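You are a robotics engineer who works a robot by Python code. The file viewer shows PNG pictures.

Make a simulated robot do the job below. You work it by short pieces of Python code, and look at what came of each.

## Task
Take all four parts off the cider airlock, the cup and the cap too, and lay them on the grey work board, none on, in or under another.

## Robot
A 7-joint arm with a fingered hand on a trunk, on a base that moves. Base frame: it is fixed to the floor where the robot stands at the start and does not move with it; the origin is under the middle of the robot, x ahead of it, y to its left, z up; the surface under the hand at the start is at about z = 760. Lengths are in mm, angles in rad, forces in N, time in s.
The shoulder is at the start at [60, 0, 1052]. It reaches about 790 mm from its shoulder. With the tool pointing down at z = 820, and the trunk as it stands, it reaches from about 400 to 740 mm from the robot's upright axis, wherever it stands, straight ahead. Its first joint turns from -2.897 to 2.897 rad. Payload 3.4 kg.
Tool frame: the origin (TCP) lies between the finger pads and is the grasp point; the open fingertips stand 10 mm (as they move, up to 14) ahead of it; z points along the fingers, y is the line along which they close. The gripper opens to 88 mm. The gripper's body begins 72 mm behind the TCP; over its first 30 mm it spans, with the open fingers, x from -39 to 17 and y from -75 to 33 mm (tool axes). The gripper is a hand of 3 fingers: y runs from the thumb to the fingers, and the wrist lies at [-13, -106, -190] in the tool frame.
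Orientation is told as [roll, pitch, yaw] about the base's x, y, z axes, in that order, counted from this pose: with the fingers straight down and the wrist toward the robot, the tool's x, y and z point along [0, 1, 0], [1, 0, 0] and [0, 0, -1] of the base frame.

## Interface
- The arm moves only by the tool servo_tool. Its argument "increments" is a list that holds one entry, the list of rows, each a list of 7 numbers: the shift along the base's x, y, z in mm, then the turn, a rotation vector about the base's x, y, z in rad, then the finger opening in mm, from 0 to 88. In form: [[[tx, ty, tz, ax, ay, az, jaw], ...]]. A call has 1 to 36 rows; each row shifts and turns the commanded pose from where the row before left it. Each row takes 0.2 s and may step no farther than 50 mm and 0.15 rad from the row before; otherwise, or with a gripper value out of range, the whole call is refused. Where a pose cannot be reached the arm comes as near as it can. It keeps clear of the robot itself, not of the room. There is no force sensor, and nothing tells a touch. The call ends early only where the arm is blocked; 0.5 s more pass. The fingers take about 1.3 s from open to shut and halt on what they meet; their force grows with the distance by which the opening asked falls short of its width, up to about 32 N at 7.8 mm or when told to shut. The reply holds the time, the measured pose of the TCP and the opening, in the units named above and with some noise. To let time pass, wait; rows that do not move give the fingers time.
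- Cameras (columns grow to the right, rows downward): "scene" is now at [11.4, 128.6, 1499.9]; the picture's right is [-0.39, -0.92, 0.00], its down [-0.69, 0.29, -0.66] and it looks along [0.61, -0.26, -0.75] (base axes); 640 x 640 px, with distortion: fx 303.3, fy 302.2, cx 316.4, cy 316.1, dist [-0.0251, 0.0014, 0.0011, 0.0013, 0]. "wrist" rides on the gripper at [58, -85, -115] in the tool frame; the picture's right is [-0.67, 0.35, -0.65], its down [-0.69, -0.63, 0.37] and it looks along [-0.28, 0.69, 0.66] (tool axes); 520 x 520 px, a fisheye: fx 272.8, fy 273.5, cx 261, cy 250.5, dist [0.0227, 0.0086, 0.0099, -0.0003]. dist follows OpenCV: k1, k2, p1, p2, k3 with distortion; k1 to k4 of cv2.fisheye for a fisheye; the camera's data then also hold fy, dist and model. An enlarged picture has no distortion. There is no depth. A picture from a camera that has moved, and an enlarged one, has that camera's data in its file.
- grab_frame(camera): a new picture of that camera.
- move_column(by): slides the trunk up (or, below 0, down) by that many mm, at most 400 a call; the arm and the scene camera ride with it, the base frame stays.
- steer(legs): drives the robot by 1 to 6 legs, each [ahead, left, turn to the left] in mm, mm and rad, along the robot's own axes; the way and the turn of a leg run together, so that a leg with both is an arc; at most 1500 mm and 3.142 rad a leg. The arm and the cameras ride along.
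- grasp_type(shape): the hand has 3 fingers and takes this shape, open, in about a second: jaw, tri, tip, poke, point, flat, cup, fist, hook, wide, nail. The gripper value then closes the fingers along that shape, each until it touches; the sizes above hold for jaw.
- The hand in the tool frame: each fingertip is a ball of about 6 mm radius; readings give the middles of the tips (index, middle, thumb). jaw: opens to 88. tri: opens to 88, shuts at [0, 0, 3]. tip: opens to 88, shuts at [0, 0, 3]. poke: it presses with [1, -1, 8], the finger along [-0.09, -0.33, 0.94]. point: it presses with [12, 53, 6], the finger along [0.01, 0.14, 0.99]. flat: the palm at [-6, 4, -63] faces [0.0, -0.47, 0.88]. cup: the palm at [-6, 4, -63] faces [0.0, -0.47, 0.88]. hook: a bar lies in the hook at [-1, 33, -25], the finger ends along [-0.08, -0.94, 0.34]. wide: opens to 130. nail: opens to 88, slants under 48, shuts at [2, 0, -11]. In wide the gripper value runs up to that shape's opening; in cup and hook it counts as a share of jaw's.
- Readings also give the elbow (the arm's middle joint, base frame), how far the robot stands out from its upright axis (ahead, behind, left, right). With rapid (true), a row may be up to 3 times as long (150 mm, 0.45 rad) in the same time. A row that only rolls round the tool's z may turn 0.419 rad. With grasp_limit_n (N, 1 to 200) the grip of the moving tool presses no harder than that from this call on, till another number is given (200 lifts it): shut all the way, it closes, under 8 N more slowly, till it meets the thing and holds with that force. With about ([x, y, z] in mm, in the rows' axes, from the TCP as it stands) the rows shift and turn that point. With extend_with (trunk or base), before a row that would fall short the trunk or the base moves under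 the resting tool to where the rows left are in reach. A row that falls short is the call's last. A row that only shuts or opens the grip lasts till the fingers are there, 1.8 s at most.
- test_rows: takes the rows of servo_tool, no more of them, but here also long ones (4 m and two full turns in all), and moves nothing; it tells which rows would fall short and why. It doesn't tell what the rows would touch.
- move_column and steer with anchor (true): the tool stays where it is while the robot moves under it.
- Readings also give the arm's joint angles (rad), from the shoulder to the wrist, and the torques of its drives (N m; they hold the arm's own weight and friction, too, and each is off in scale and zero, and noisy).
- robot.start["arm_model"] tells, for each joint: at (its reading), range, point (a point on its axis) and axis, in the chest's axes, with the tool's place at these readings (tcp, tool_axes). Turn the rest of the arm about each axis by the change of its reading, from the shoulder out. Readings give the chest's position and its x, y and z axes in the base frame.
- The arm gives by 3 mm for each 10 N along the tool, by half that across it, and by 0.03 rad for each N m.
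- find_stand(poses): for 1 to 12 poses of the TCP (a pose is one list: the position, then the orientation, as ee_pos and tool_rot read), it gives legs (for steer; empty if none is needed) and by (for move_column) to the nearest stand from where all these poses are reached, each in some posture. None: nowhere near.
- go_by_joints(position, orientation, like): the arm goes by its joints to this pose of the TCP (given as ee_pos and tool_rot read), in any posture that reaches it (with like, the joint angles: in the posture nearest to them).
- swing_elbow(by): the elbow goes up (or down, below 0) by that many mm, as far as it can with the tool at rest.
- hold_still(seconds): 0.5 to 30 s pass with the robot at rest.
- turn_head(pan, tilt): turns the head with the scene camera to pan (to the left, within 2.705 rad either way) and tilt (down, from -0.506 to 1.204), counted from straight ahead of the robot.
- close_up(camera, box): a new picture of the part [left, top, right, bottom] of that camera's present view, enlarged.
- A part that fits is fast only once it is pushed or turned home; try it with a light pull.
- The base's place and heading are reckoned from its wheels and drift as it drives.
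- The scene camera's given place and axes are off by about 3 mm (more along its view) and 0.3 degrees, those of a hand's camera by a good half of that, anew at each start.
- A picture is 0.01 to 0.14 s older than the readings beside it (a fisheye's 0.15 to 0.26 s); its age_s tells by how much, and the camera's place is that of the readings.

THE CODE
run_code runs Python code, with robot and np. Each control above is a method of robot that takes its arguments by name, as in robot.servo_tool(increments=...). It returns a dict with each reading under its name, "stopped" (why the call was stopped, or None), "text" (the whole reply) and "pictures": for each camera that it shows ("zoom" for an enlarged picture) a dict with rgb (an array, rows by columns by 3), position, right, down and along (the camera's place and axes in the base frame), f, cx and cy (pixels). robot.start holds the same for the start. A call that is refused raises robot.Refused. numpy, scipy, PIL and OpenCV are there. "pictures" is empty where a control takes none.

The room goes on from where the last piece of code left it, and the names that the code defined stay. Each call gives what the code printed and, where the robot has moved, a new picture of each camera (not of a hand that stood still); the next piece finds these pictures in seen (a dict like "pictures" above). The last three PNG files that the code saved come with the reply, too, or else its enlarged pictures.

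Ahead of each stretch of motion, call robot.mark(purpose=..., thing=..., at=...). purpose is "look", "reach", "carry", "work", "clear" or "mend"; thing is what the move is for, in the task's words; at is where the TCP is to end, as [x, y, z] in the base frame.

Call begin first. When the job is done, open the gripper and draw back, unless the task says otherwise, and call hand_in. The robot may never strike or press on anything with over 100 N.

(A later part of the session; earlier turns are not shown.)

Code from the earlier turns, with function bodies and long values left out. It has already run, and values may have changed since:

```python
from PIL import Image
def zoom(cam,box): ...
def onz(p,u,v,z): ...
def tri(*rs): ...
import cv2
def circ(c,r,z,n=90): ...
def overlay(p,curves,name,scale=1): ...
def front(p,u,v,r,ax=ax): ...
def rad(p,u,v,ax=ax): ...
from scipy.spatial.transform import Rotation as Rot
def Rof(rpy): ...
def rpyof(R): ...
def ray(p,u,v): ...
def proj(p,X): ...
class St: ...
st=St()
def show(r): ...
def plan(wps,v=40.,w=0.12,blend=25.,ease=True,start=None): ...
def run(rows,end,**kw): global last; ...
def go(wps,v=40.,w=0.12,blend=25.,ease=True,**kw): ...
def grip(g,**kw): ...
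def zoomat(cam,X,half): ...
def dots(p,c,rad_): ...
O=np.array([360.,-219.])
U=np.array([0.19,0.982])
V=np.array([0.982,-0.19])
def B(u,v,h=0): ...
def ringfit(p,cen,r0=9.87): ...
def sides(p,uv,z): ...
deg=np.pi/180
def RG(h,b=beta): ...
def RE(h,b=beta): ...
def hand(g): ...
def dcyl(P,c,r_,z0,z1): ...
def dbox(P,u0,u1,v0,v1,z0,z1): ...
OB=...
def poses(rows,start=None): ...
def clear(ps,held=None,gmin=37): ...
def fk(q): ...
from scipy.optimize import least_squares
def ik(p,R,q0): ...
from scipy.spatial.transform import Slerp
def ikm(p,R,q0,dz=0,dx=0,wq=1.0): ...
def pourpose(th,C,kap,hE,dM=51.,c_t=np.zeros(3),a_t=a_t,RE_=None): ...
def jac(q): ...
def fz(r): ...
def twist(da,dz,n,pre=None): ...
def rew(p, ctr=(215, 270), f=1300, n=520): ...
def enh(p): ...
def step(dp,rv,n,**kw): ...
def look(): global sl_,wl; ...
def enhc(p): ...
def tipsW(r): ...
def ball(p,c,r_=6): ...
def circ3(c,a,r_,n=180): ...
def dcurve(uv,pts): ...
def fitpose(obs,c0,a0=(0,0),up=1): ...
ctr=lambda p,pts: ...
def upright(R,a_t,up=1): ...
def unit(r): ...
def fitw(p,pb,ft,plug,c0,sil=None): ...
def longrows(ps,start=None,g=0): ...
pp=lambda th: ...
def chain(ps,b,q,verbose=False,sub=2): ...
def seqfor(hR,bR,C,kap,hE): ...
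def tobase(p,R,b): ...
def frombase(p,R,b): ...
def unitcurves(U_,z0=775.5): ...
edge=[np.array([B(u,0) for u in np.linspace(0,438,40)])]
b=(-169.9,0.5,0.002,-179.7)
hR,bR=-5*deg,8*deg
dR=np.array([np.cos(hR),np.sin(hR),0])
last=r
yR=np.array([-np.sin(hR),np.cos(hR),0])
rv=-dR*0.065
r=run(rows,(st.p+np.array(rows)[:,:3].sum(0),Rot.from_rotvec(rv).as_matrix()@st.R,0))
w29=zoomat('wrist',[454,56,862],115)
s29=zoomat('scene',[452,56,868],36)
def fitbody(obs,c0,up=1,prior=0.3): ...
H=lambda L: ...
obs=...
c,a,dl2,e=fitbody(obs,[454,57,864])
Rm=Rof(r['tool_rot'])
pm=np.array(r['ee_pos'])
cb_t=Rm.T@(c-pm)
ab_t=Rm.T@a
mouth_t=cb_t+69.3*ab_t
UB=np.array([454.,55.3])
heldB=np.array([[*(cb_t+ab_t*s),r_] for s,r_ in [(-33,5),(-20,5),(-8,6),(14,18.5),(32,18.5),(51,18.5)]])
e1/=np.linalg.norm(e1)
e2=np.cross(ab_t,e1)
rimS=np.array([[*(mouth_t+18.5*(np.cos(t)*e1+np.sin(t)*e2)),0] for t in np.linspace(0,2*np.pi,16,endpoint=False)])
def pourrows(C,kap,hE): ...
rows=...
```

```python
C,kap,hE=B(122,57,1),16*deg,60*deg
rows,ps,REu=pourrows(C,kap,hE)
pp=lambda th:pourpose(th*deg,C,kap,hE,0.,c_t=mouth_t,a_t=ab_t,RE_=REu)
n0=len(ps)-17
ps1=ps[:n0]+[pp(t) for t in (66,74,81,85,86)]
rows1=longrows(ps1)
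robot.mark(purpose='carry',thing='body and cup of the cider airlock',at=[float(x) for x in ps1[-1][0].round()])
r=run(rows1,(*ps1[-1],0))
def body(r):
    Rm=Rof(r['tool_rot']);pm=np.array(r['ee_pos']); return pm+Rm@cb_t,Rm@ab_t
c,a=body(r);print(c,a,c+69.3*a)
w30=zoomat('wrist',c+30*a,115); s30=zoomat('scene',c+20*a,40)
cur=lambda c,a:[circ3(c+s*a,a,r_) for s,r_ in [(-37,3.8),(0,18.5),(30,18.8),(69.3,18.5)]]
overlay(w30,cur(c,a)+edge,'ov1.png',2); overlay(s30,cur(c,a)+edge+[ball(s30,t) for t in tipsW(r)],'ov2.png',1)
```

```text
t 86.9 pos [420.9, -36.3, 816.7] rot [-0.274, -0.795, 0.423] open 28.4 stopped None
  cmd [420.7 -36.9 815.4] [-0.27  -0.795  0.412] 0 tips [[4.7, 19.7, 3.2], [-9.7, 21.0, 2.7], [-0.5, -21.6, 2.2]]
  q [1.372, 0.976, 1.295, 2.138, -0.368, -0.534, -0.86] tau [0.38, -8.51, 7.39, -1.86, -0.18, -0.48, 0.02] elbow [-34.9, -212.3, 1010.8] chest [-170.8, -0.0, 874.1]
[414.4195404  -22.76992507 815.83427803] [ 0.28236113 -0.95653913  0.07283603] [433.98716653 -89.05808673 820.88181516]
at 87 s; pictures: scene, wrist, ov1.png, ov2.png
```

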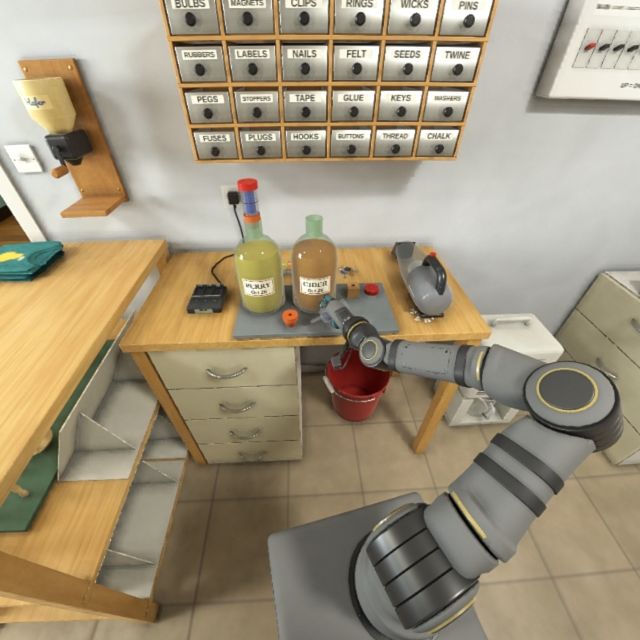

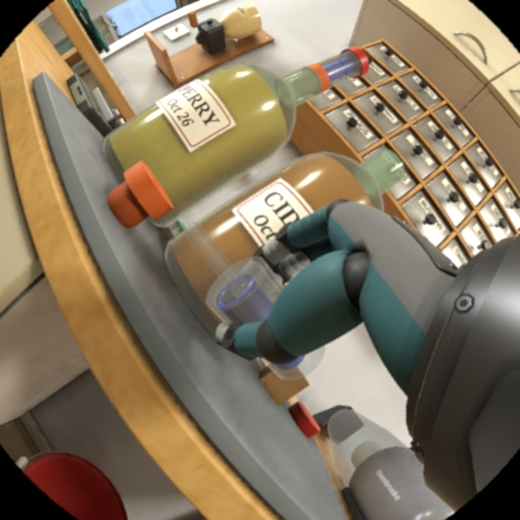

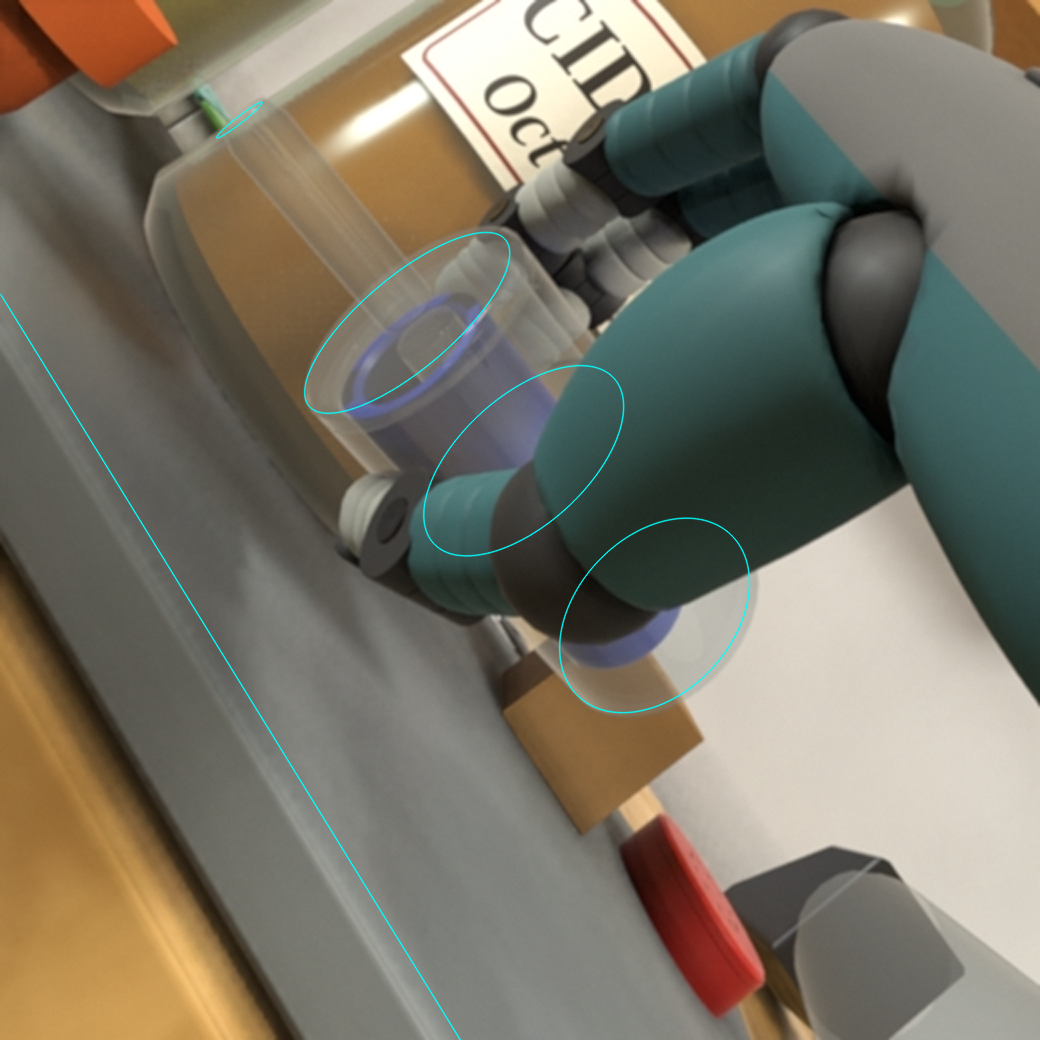

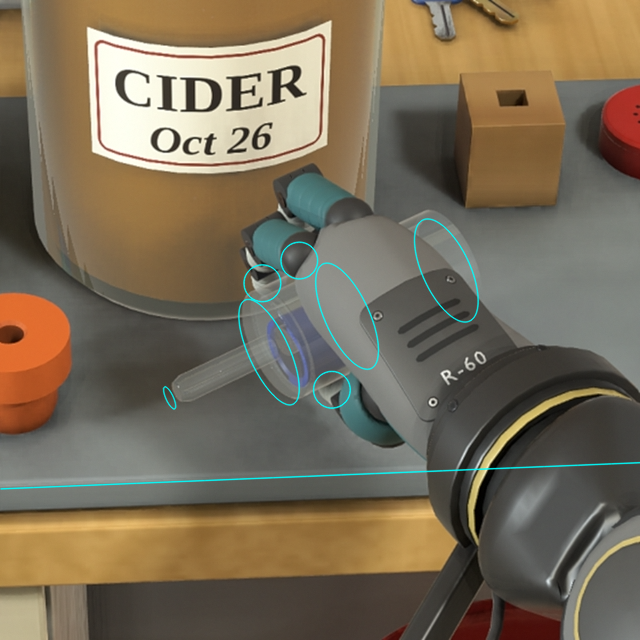

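```python
C=B(122,57,-1)
ps2=[pp(t) for t in (90,97,105,113,121,129,137,145,153,161,168,173.5,177.5,180)]
rows2=longrows(ps2)
print(robot.test_rows(increments=[rows2])['text'].split('\n')[0],np.linalg.norm(np.array(rows2)[:,3:6],axis=1).max())
robot.mark(purpose='work',thing='cup of the cider airlock',at=[float(x) for x in ps2[-1][0].round()])
r=run(rows2,(*ps2[-1],0))
c,a=body(r);print(c,a,c+69.3*a)
w31=zoomat('wrist',c+55*a,100); s31=zoomat('scene',c+40*a,32)
overlay(w31,cur(c,a)+edge,'ov1.png',2); overlay(s31,cur(c,a)+edge,'ov2.png',1)
```

```text
every row is in reach 0.13962634015954667
t 90.1 pos [445.1, -124.7, 851.4] rot [1.447, -0.041, -0.522] open 28.0 stopped None
  cmd [ 445.7 -124.1  852.5] [ 1.445 -0.043 -0.524] 0 tips [[4.0, 19.9, 2.5], [-9.7, 21.0, 2.7], [-0.5, -21.6, 2.2]]
  q [1.477, 1.522, 1.494, 1.653, 0.063, 0.223, -0.147] tau [-0.21, -11.85, 8.94, -0.31, 0.25, 0.01, 0.03] elbow [-56.1, -253.8, 881.3] chest [-170.8, -0.2, 874.1]
[ 442.87541016 -125.60715062  866.23364543] [-4.54394451e-04  2.58874429e-03 -9.99996546e-01] [ 442.84392062 -125.42775064  796.93388479]
at 90 s; pictures: scene, wrist, ov1.png, ov2.png
```

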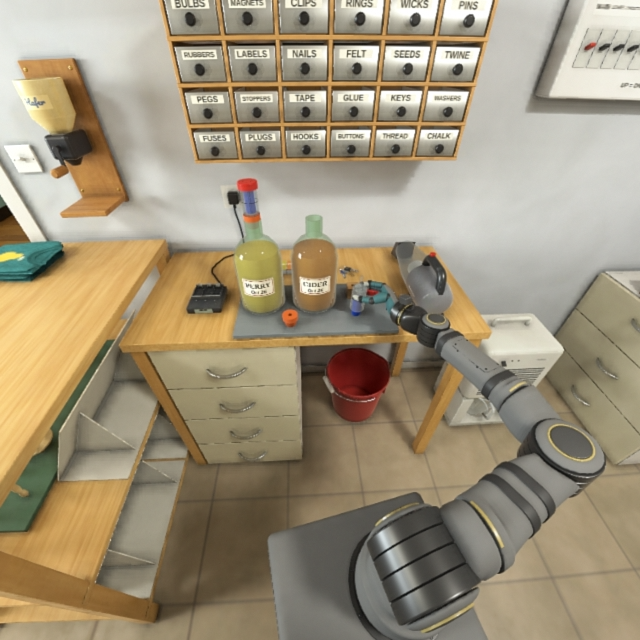

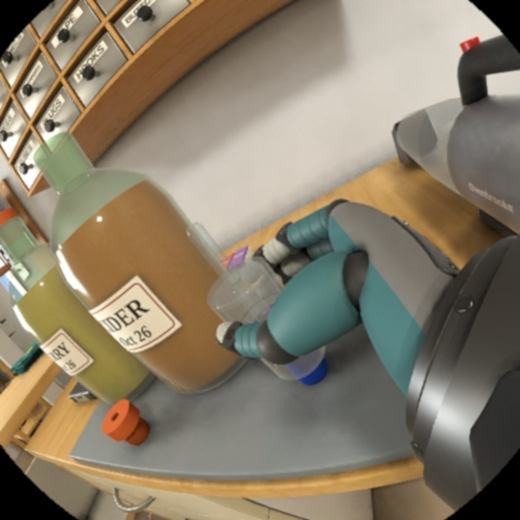

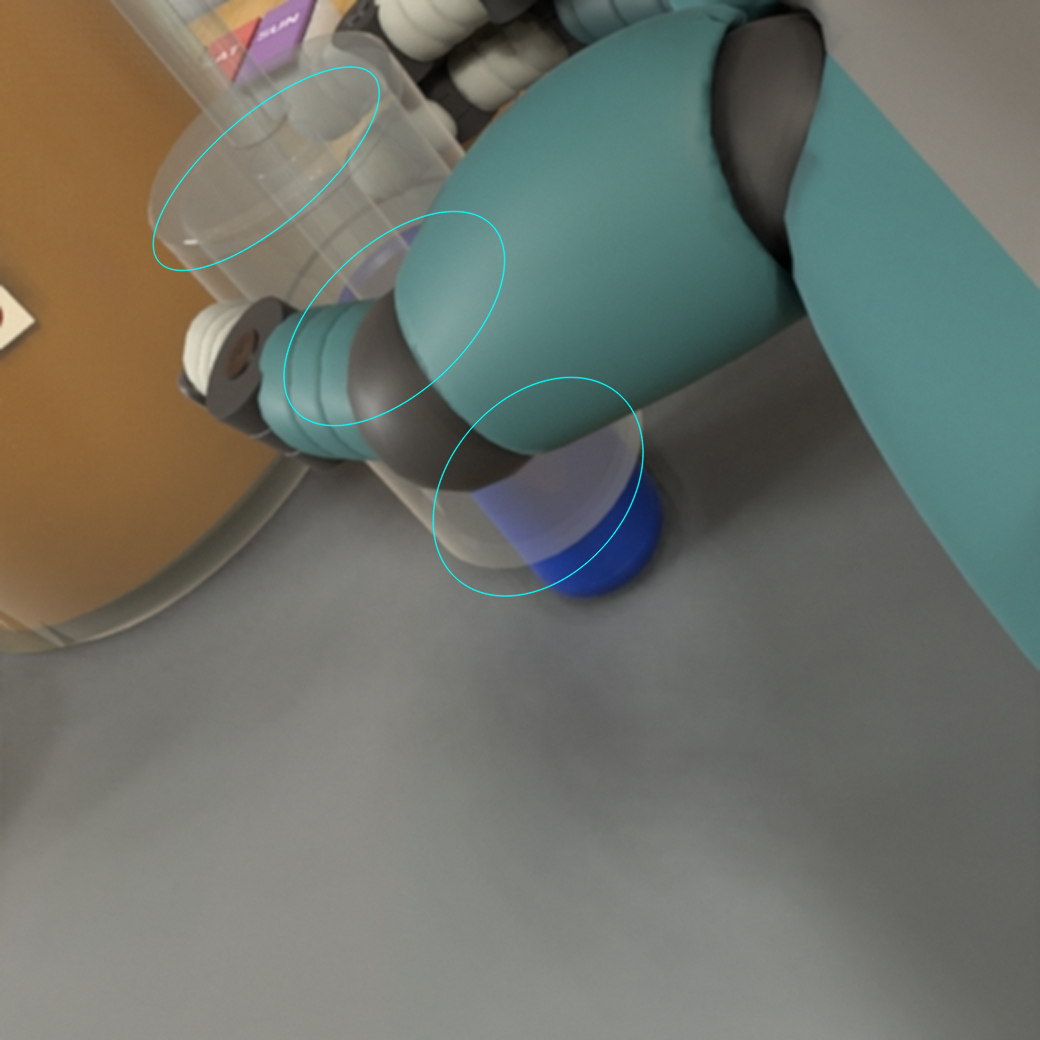

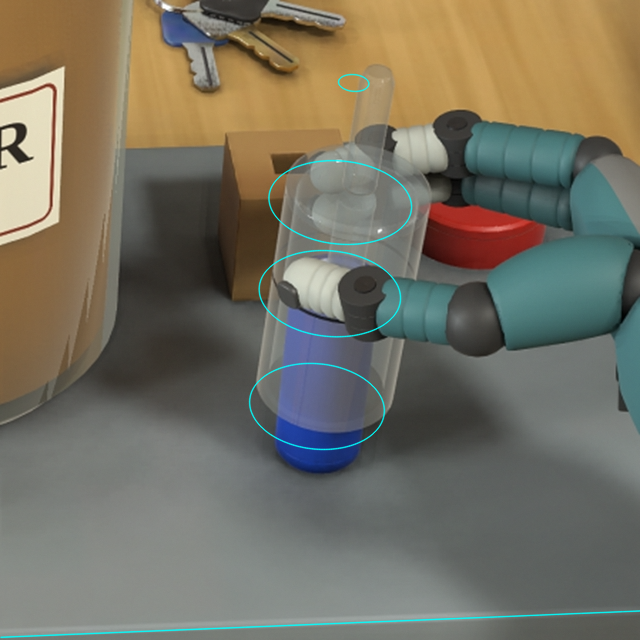

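```python
def camR(p): return np.stack([p['right'],p['down'],p['along']],1)
c29=np.array([449.654,56.402,866.184]);a29=np.array([-0.00936,0.02419,0.99966])
cb_c=camR(w29).T@(c29-w29['position']);ab_c=camR(w29).T@a29
w32=zoomat('wrist',c+55*a,100); s32=zoomat('scene',c+40*a,24)
for p in (w30,w31,w32):
    c_=p['position']+camR(p)@cb_c;a_=camR(p)@ab_c;print(c_.round(1),a_.round(3),(c_+69.3*a_).round(1))
overlay(w32,cur(c_,a_),'ov1.png',2); Image.fromarray(s32['rgb']).save('ov2.png')
print(robot.grab_frame(camera='wrist').keys())
```

```text
[411.9 -22.4 816.6] [ 0.281 -0.957  0.075] [431.3 -88.7 821.8]
[ 442.7 -128.2  871.1] [-0.     0.002 -1.   ] [ 442.7 -128.   801.7]
[ 442.7 -128.2  871.1] [-0.     0.002 -1.   ] [ 442.7 -128.   801.7]
dict_keys(['stopped', 'text', 'taken', 'pictures'])
at 90 s; pictures: ov1.png, ov2.png
```

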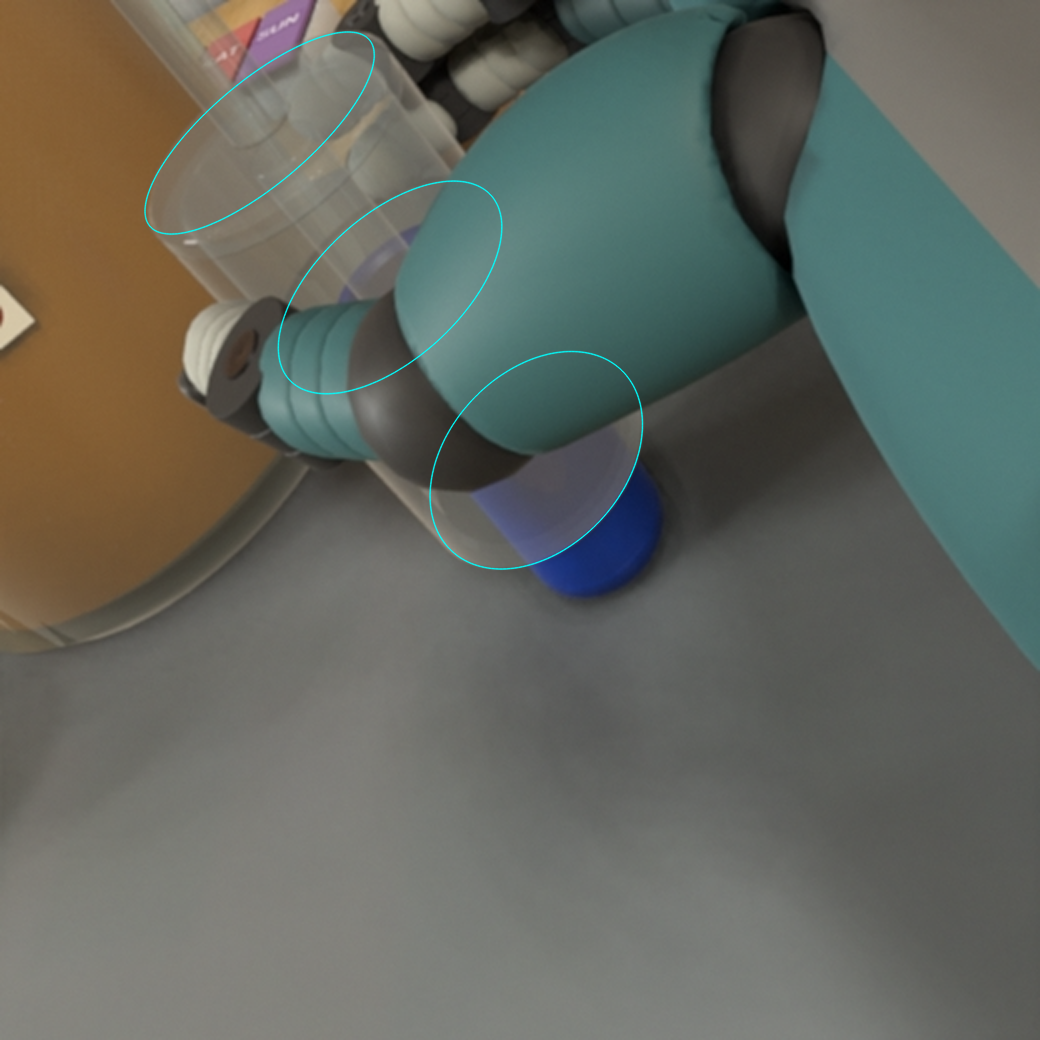

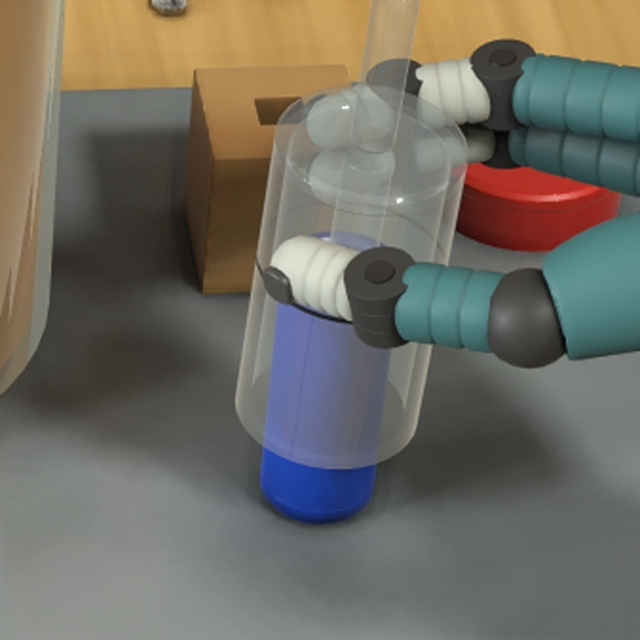

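```python
def fitc(obs,c0,a=np.array([0,0,1.])):
    s=least_squares(lambda x:np.concatenate([dcurve(proj(p,circ3(x,a,r_)),np.array(pts,float)) for p,r_,pts in obs]),c0); return s.x,np.abs(s.fun).max().round(1)
mouth=fitc([(w32,18.5,H([(450,555),(500,569),(560,553),(610,512),(638,460),(641,425)])),(s32,18.5,[(236,410),(250,442),(290,463),(335,468),(385,458),(415,430)])],[443,-128,801])
foot=fitc([(w32,11.5,H([(552,586),(585,597),(620,587),(650,558),(662,515),(654,482)])),(s32,11.5,[(261,488),(275,511),(316,522),(355,513),(374,490)])],[443,-128,777])
base=fitc([(w32,18.3,H([(148,205),(160,165),(205,115),(350,32),(380,38)])),(s32,18.3,[(275,130),(295,100),(345,85),(440,118),(467,155)])],[443,-128,871])
print('mouth',mouth,'foot',foot,'base',base)
top=tri(ray(w32,395*.5,290*.5),ray(s32,336,262)); print('cup top',top)
```

```text
mouth (array([ 443.28751039, -127.58324345,  801.41644883]), np.float64(3.6)) foot (array([ 444.27759576, -127.67711586,  780.49437625]), np.float64(2.6)) base (array([ 441.50063007, -129.20916276,  871.37168936]), np.float64(5.8))
cup top (array([ 445.98788589, -127.19002971,  837.59692818]), [0.9279513263837289, 0.9279513263839587])
at 90 s; pictures: none, as the robot has not moved
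```

```python
rv=np.array([-0.02,0.022,0])
dzs=[3,6,9,11,11,8,4]; tot=sum(dzs)
rows=[[float(x) for x in [2.6*d/tot,1.3*d/tot,d,*(rv*d/tot),0]] for d in dzs]
r=run(rows,(st.p+np.array(rows)[:,:3].sum(0),Rot.from_rotvec(rv).as_matrix()@st.R,0))
w33=zoomat('wrist',[444,-128,835],100); s33=zoomat('scene',[444,-128,850],36)
Image.fromarray(np.hstack([cv2.resize(w33['rgb'],(640,640)),s33['rgb']])).save('ov1.png')
```

```text
t 92.1 pos [448.5, -124.0, 905.3] rot [1.414, -0.032, -0.522] open 28.1 stopped None
  cmd [ 448.3 -122.8  904.5] [ 1.417 -0.034 -0.523] 0 tips [[4.0, 19.9, 2.5], [-9.7, 21.0, 2.7], [0.6, -20.8, 1.9]]
  q [1.464, 1.321, 1.504, 1.63, 0.127, 0.246, -0.023] tau [0.1, -12.71, 9.17, -0.93, 0.29, -0.02, 0.03] elbow [-50.3, -247.5, 934.2] chest [-170.8, -0.2, 874.1]
at 92 s; pictures: scene, wrist, ov1.png
```

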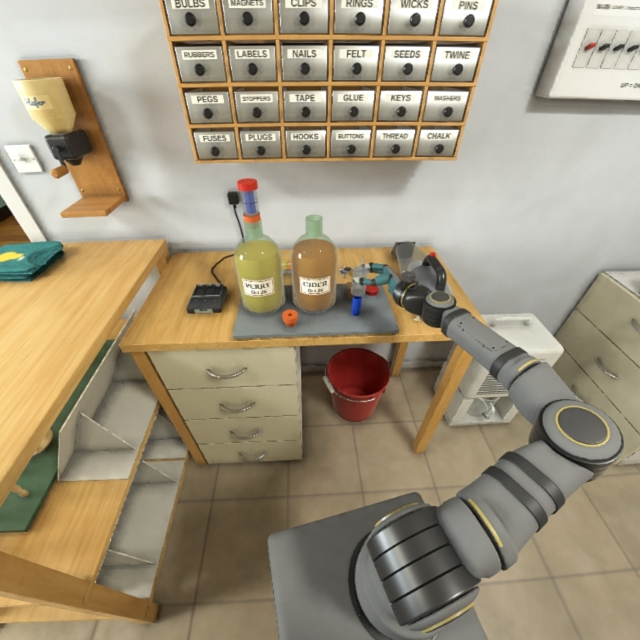

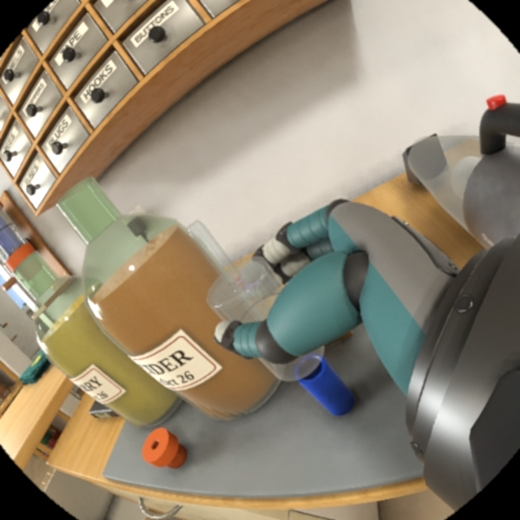

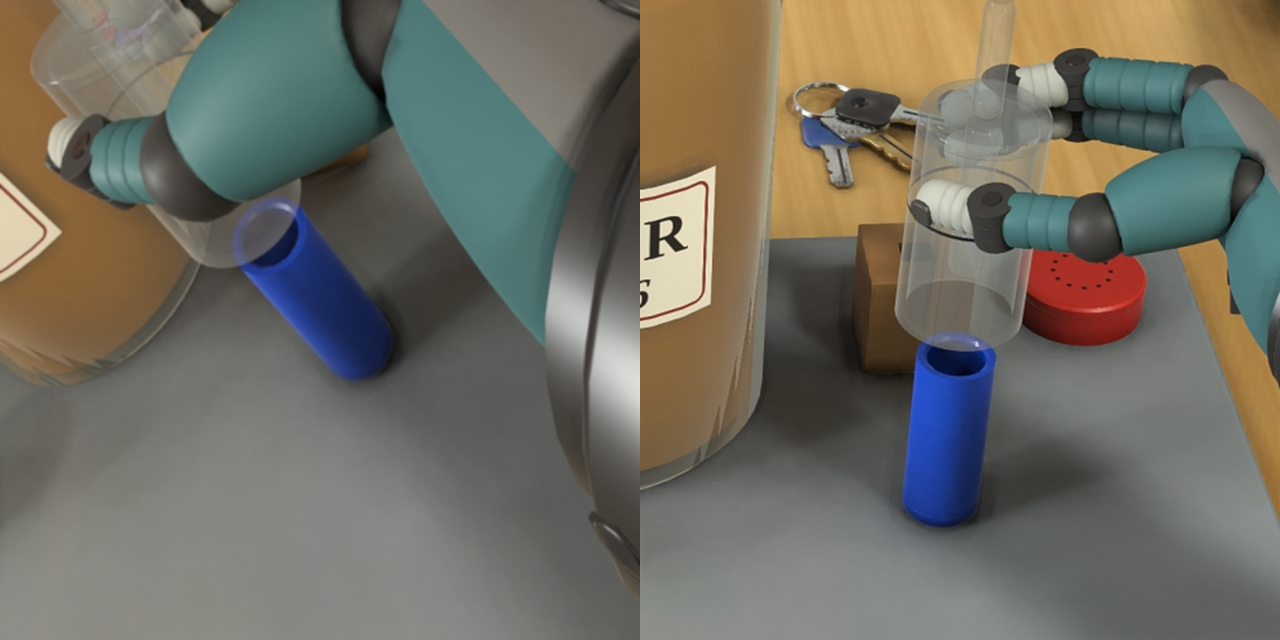

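```python
OB['cup']=lambda P:dcyl(P,np.array([444.3,-127.7]),12,775,838)
Rb=Rot.from_rotvec([0,0,-24*deg]).as_matrix()@st.R
tb=B(40,50,0); Pb=np.r_[tb[:2]-(Rb@mouth_t)[:2],827.0]
wp=[(np.r_[Pb[:2]+[3,6],902],Rb,0),(Pb+[0,0,5],Rb,0)]
rows,end=plan(wp,v=24,w=0.1,blend=30)
print(Pb,{k:v for k,v in clear(poses(rows+[[0,0,-5,0,0,0,0]]),None,56).items() if v[0]<45})
print({k:v for k,v in clear(poses(rows),np.vstack([heldB,rimS]),30).items() if v[0]<45})
print(robot.test_rows(increments=[rows+[[0,0,-6,0,0,0,0],[0,0,90,0,0,0,60]]])['text'].split('\n')[0])
```

```text
[ 420.62807732 -188.83127625  827.        ] {'board': (32.2, 10.5, 15), 'table': (37.8, 10.5, 15), 'vac': (23.4, 9.5, 9), 'cup': (31.4, 8.0, 10)}
{'board': (2.1, 9.5, 36), 'table': (14.1, 9.5, 36), 'vac': (23.4, 9.5, 9), 'cup': (10.3, 2.5, 35)}
every row is in reach
at 92 s; pictures: scene, wrist
```

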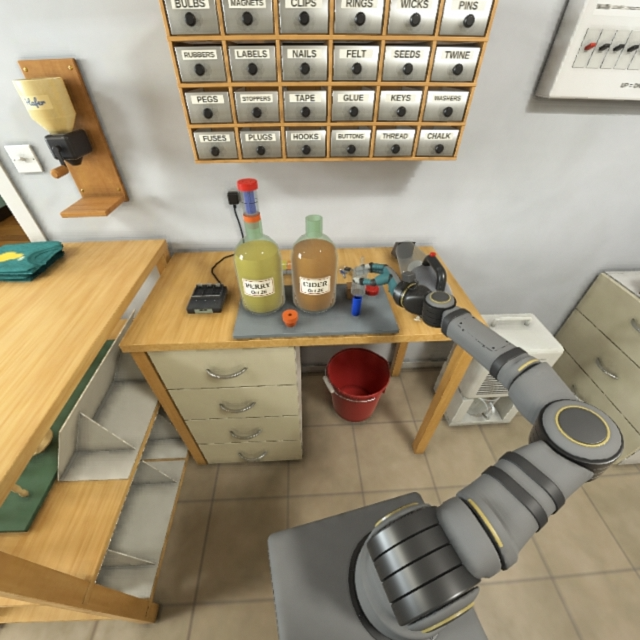

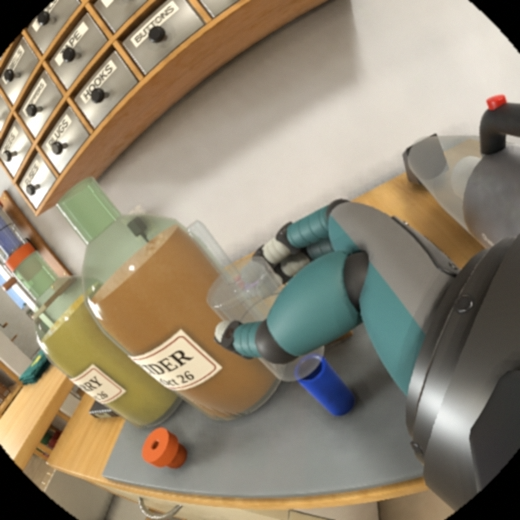

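```python
robot.mark(purpose='carry',thing='body of the cider airlock',at=[float(x) for x in Pb.round()])
r=run(rows,end)
tauN=np.array(r['joint torques'])
w34=zoomat('wrist',[417,-190,785],70); s34=zoomat('scene',[417,-190,820],32)
r=step([0,0,-4.5],[0,0,0],2)
w35=zoomat('wrist',[417,-190,785],70); s35=zoomat('scene',[417,-190,820],32)
Image.fromarray(np.vstack([np.hstack([cv2.resize(w['rgb'],(640,640)),s['rgb']]) for w,s in [(w34,s34),(w35,s35)]])).save('ov1.png')
```

```text
t 94.6 pos [420.9, -189.9, 832.0] rot [1.417, -0.034, -0.943] open 27.9 stopped None
  cmd [ 420.6 -188.8  832. ] [ 1.417 -0.034 -0.942] 0 tips [[4.5, 18.8, 3.0], [-8.9, 20.0, 3.3], [-0.9, -21.2, 1.7]]
  q [1.667, 1.524, 1.463, 1.934, -0.03, -0.29, -0.049] tau [0.02, -11.33, 9.13, 0.03, -0.18, 0.04, 0.02] elbow [-104.1, -260.8, 882.3] chest [-171.0, -0.2, 874.1]
t 95.5 pos [420.7, -190.0, 828.9] rot [1.418, -0.032, -0.943] open 27.9 stopped None
  cmd [ 420.6 -188.8  827.5] [ 1.417 -0.034 -0.942] 0 tips [[4.5, 18.8, 3.0], [-8.9, 20.0, 3.3], [0.4, -20.8, 2.1]]
  q [1.667, 1.538, 1.459, 1.932, -0.04, -0.29, -0.052] tau [-0.19, -11.18, 8.4, -0.1, -0.17, 0.07, 0.01] elbow [-100.3, -261.5, 878.1] chest [-171.0, -0.2, 874.1]
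[ 1.09 -0.14 -1.19  0.02 -0.07  0.07]
at 96 s; pictures: scene, wrist, ov1.png
```

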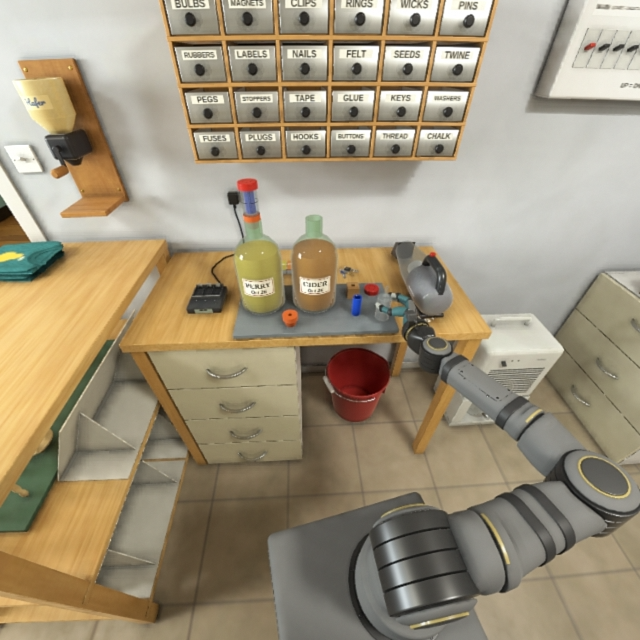

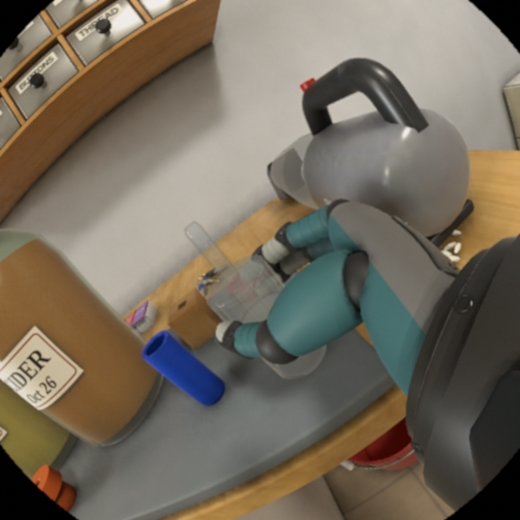

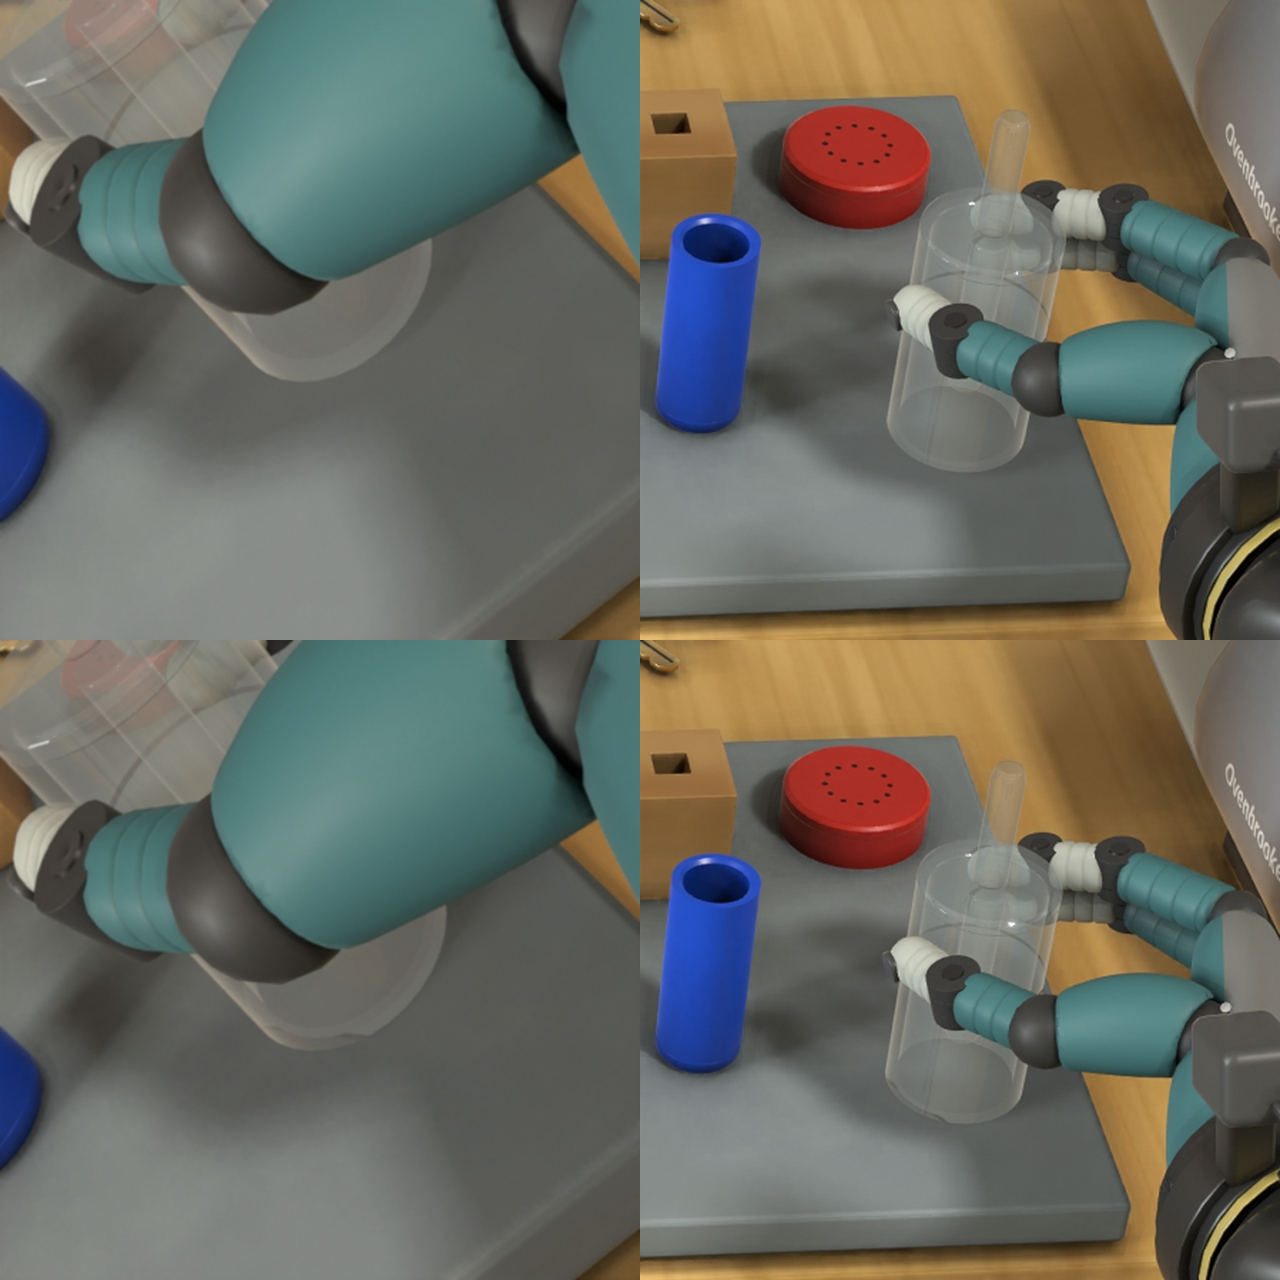

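```python
hz=st.R[:,2].copy();hz[2]=0;hz/=np.linalg.norm(hz)
pend=st.p-95*hz+[0,0,80]
OB['stood']=lambda P:np.minimum(dcyl(P,np.array([417.,-190]),18.5,775,846),dcyl(P,np.array([417.,-190]),5,846,884))
rows,end=plan([(st.p-50*hz+[0,0,4],None,62),(pend,None,70)],v=28,blend=25,start=(st.p,st.R,60))
print({k:v for k,v in clear(poses(rows,(st.p,st.R,60))).items() if v[0]<45})
t=robot.test_rows(increments=[rows])['text'].split('\n')[0];print(t)
assert t.startswith('every')
robot.mark(purpose='clear',thing='body of the cider airlock',at=[float(x) for x in pend.round()])
r=run([[0,0,0,0,0,0,42.],[0,0,0,0,0,0,60.]],(st.p,st.R,60))
r=run(rows,end)
sF=zoom('scene',[225,170,415,360]); sF2=zoom('scene',[330,265,410,345]); wF=zoomat('wrist',[450,-140,810],110)
```

```text
{'board': (35.1, 0.0, 15), 'table': (38.7, 0.0, 15), 'vac': (2.4, 3.0, 7), 'cup': (37.4, 0.0, 10), 'stood': (8.5, 0.0, 10)}
every row is in reach
t 97.8 pos [420.8, -190.1, 828.9] rot [1.42, -0.031, -0.943] open 60.4 stopped None
  cmd [ 420.6 -188.8  827.5] [ 1.417 -0.034 -0.942] 60 tips [[4.8, 35.3, 4.0], [-9.1, 36.0, 3.2], [-0.2, -36.8, 3.3]]
  q [1.667, 1.538, 1.459, 1.932, -0.042, -0.29, -0.052] tau [0.06, -10.49, 8.83, 0.29, -0.3, -0.04, 0.0] elbow [-100.3, -261.5, 878.1] chest [-171.0, -0.2, 874.1]
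t 99.7 pos [343.3, -245.8, 908.4] rot [1.42, -0.031, -0.943] open 70.1 stopped None
  cmd [ 343.5 -244.3  907.5] [ 1.417 -0.034 -0.942] 70 tips [[4.9, 40.1, 3.3], [-8.9, 39.8, 2.8], [0.1, -41.2, 2.6]]
  q [1.991, 1.288, 1.583, 2.021, 0.093, -0.044, 0.056] tau [0.28, -9.94, 8.71, -1.31, 0.0, 0.0, 0.03] elbow [-182.1, -242.3, 946.2] chest [-171.2, -0.2, 874.1]
at 100 s; pictures: scene, wrist, 329_zoom.png, 330_zoom.png, 332_zoom.png
```

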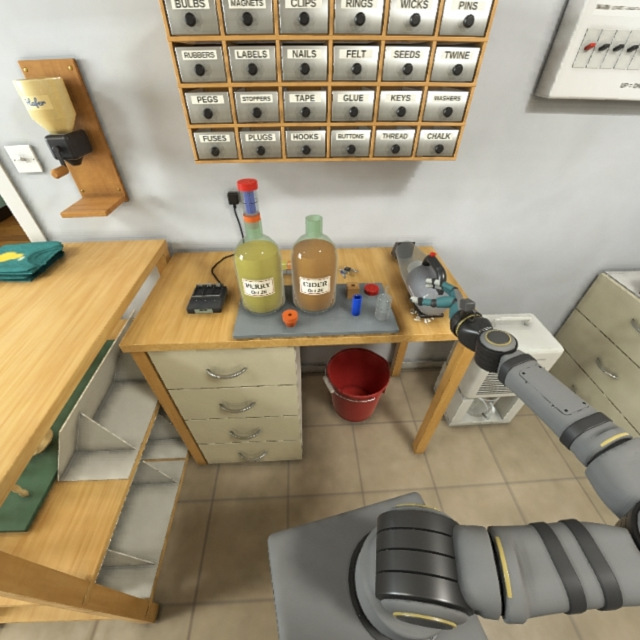

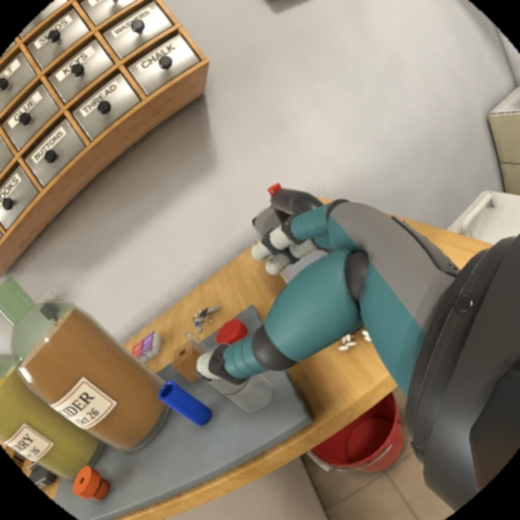

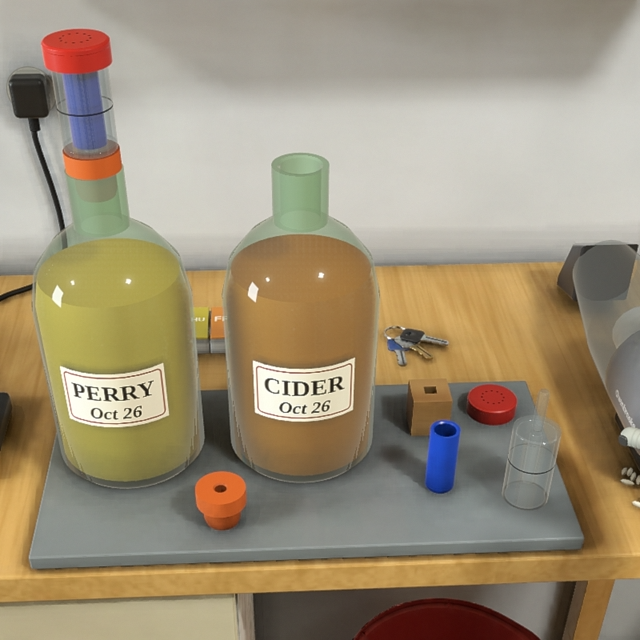

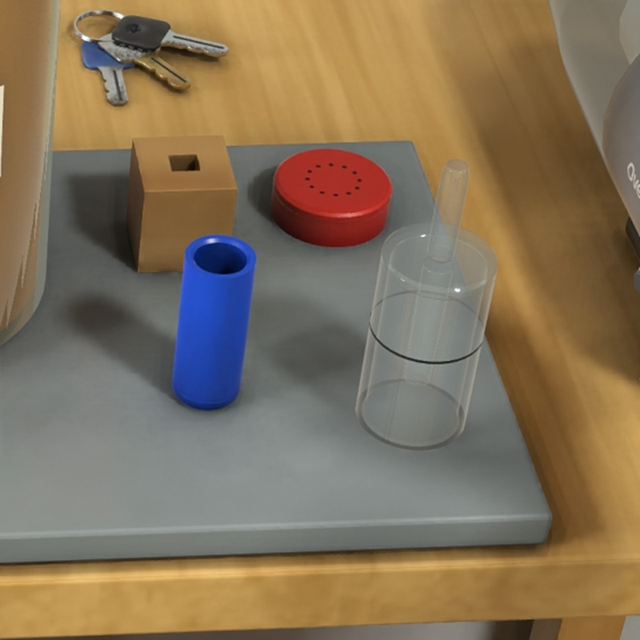

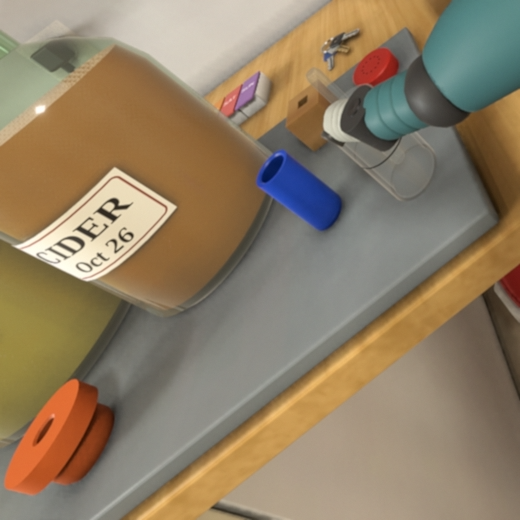

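```python
sV=zoom('scene',[220,160,480,360])
overlay(sV,[ball(sV,np.array([487.2,-354.9,913.5]),8),circ([530.4,-29.5],20.5,1034),circ([559.5,113.5],22,1121),circ([530.8,-148.3],5,812)],'ov1.png',2)
for nm,uv in dict(cup=(206,388),body=(411,413),cap=(331,218)).items():
    P=onz(sF2,*uv,777); print(nm,P.round(),'u,v',((P[:2]-O)@U).round(),((P[:2]-O)@V).round())
P=onz(sF,223,519,777); print('bung',P.round(),((P[:2]-O)@U).round(),((P[:2]-O)@V).round())
```

```text
cup [ 448. -129.  777.] u,v 105.0 70.0
body [ 418. -194.  777.] u,v 35.0 52.0
cap [ 531. -210.  777.] u,v 41.0 166.0
bung [451.  55. 777.] 287.0 37.0
at 100 s; pictures: ov1.png
```

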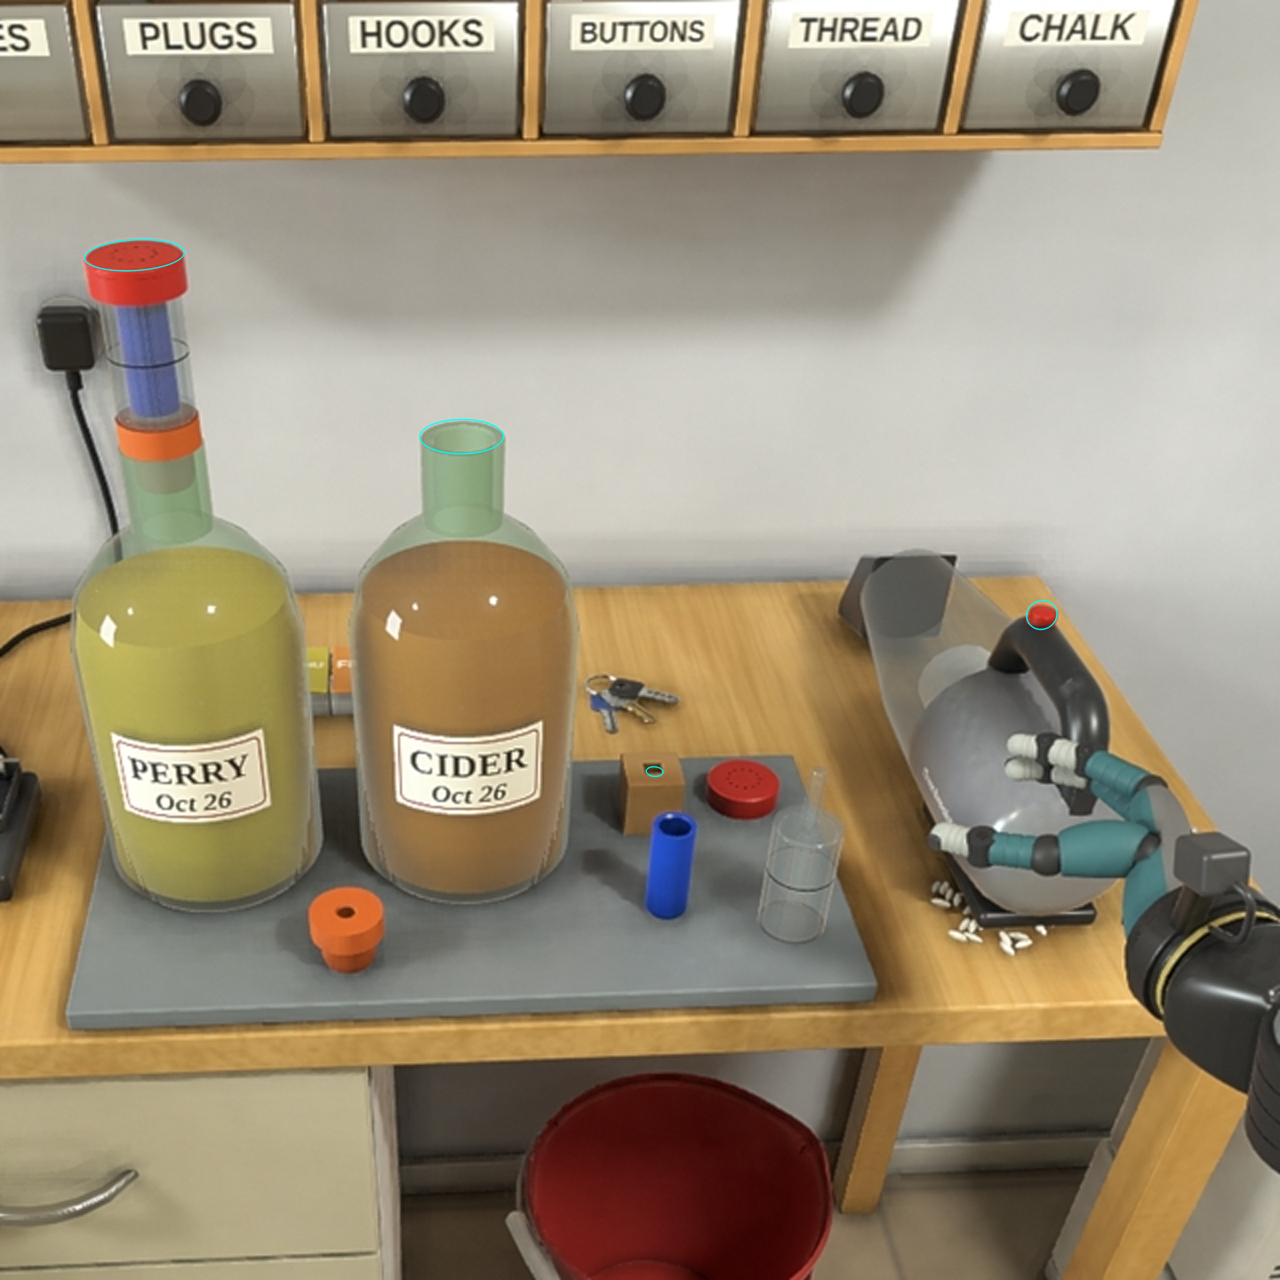

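Request:
hand_in()

```text
Handed in.
```

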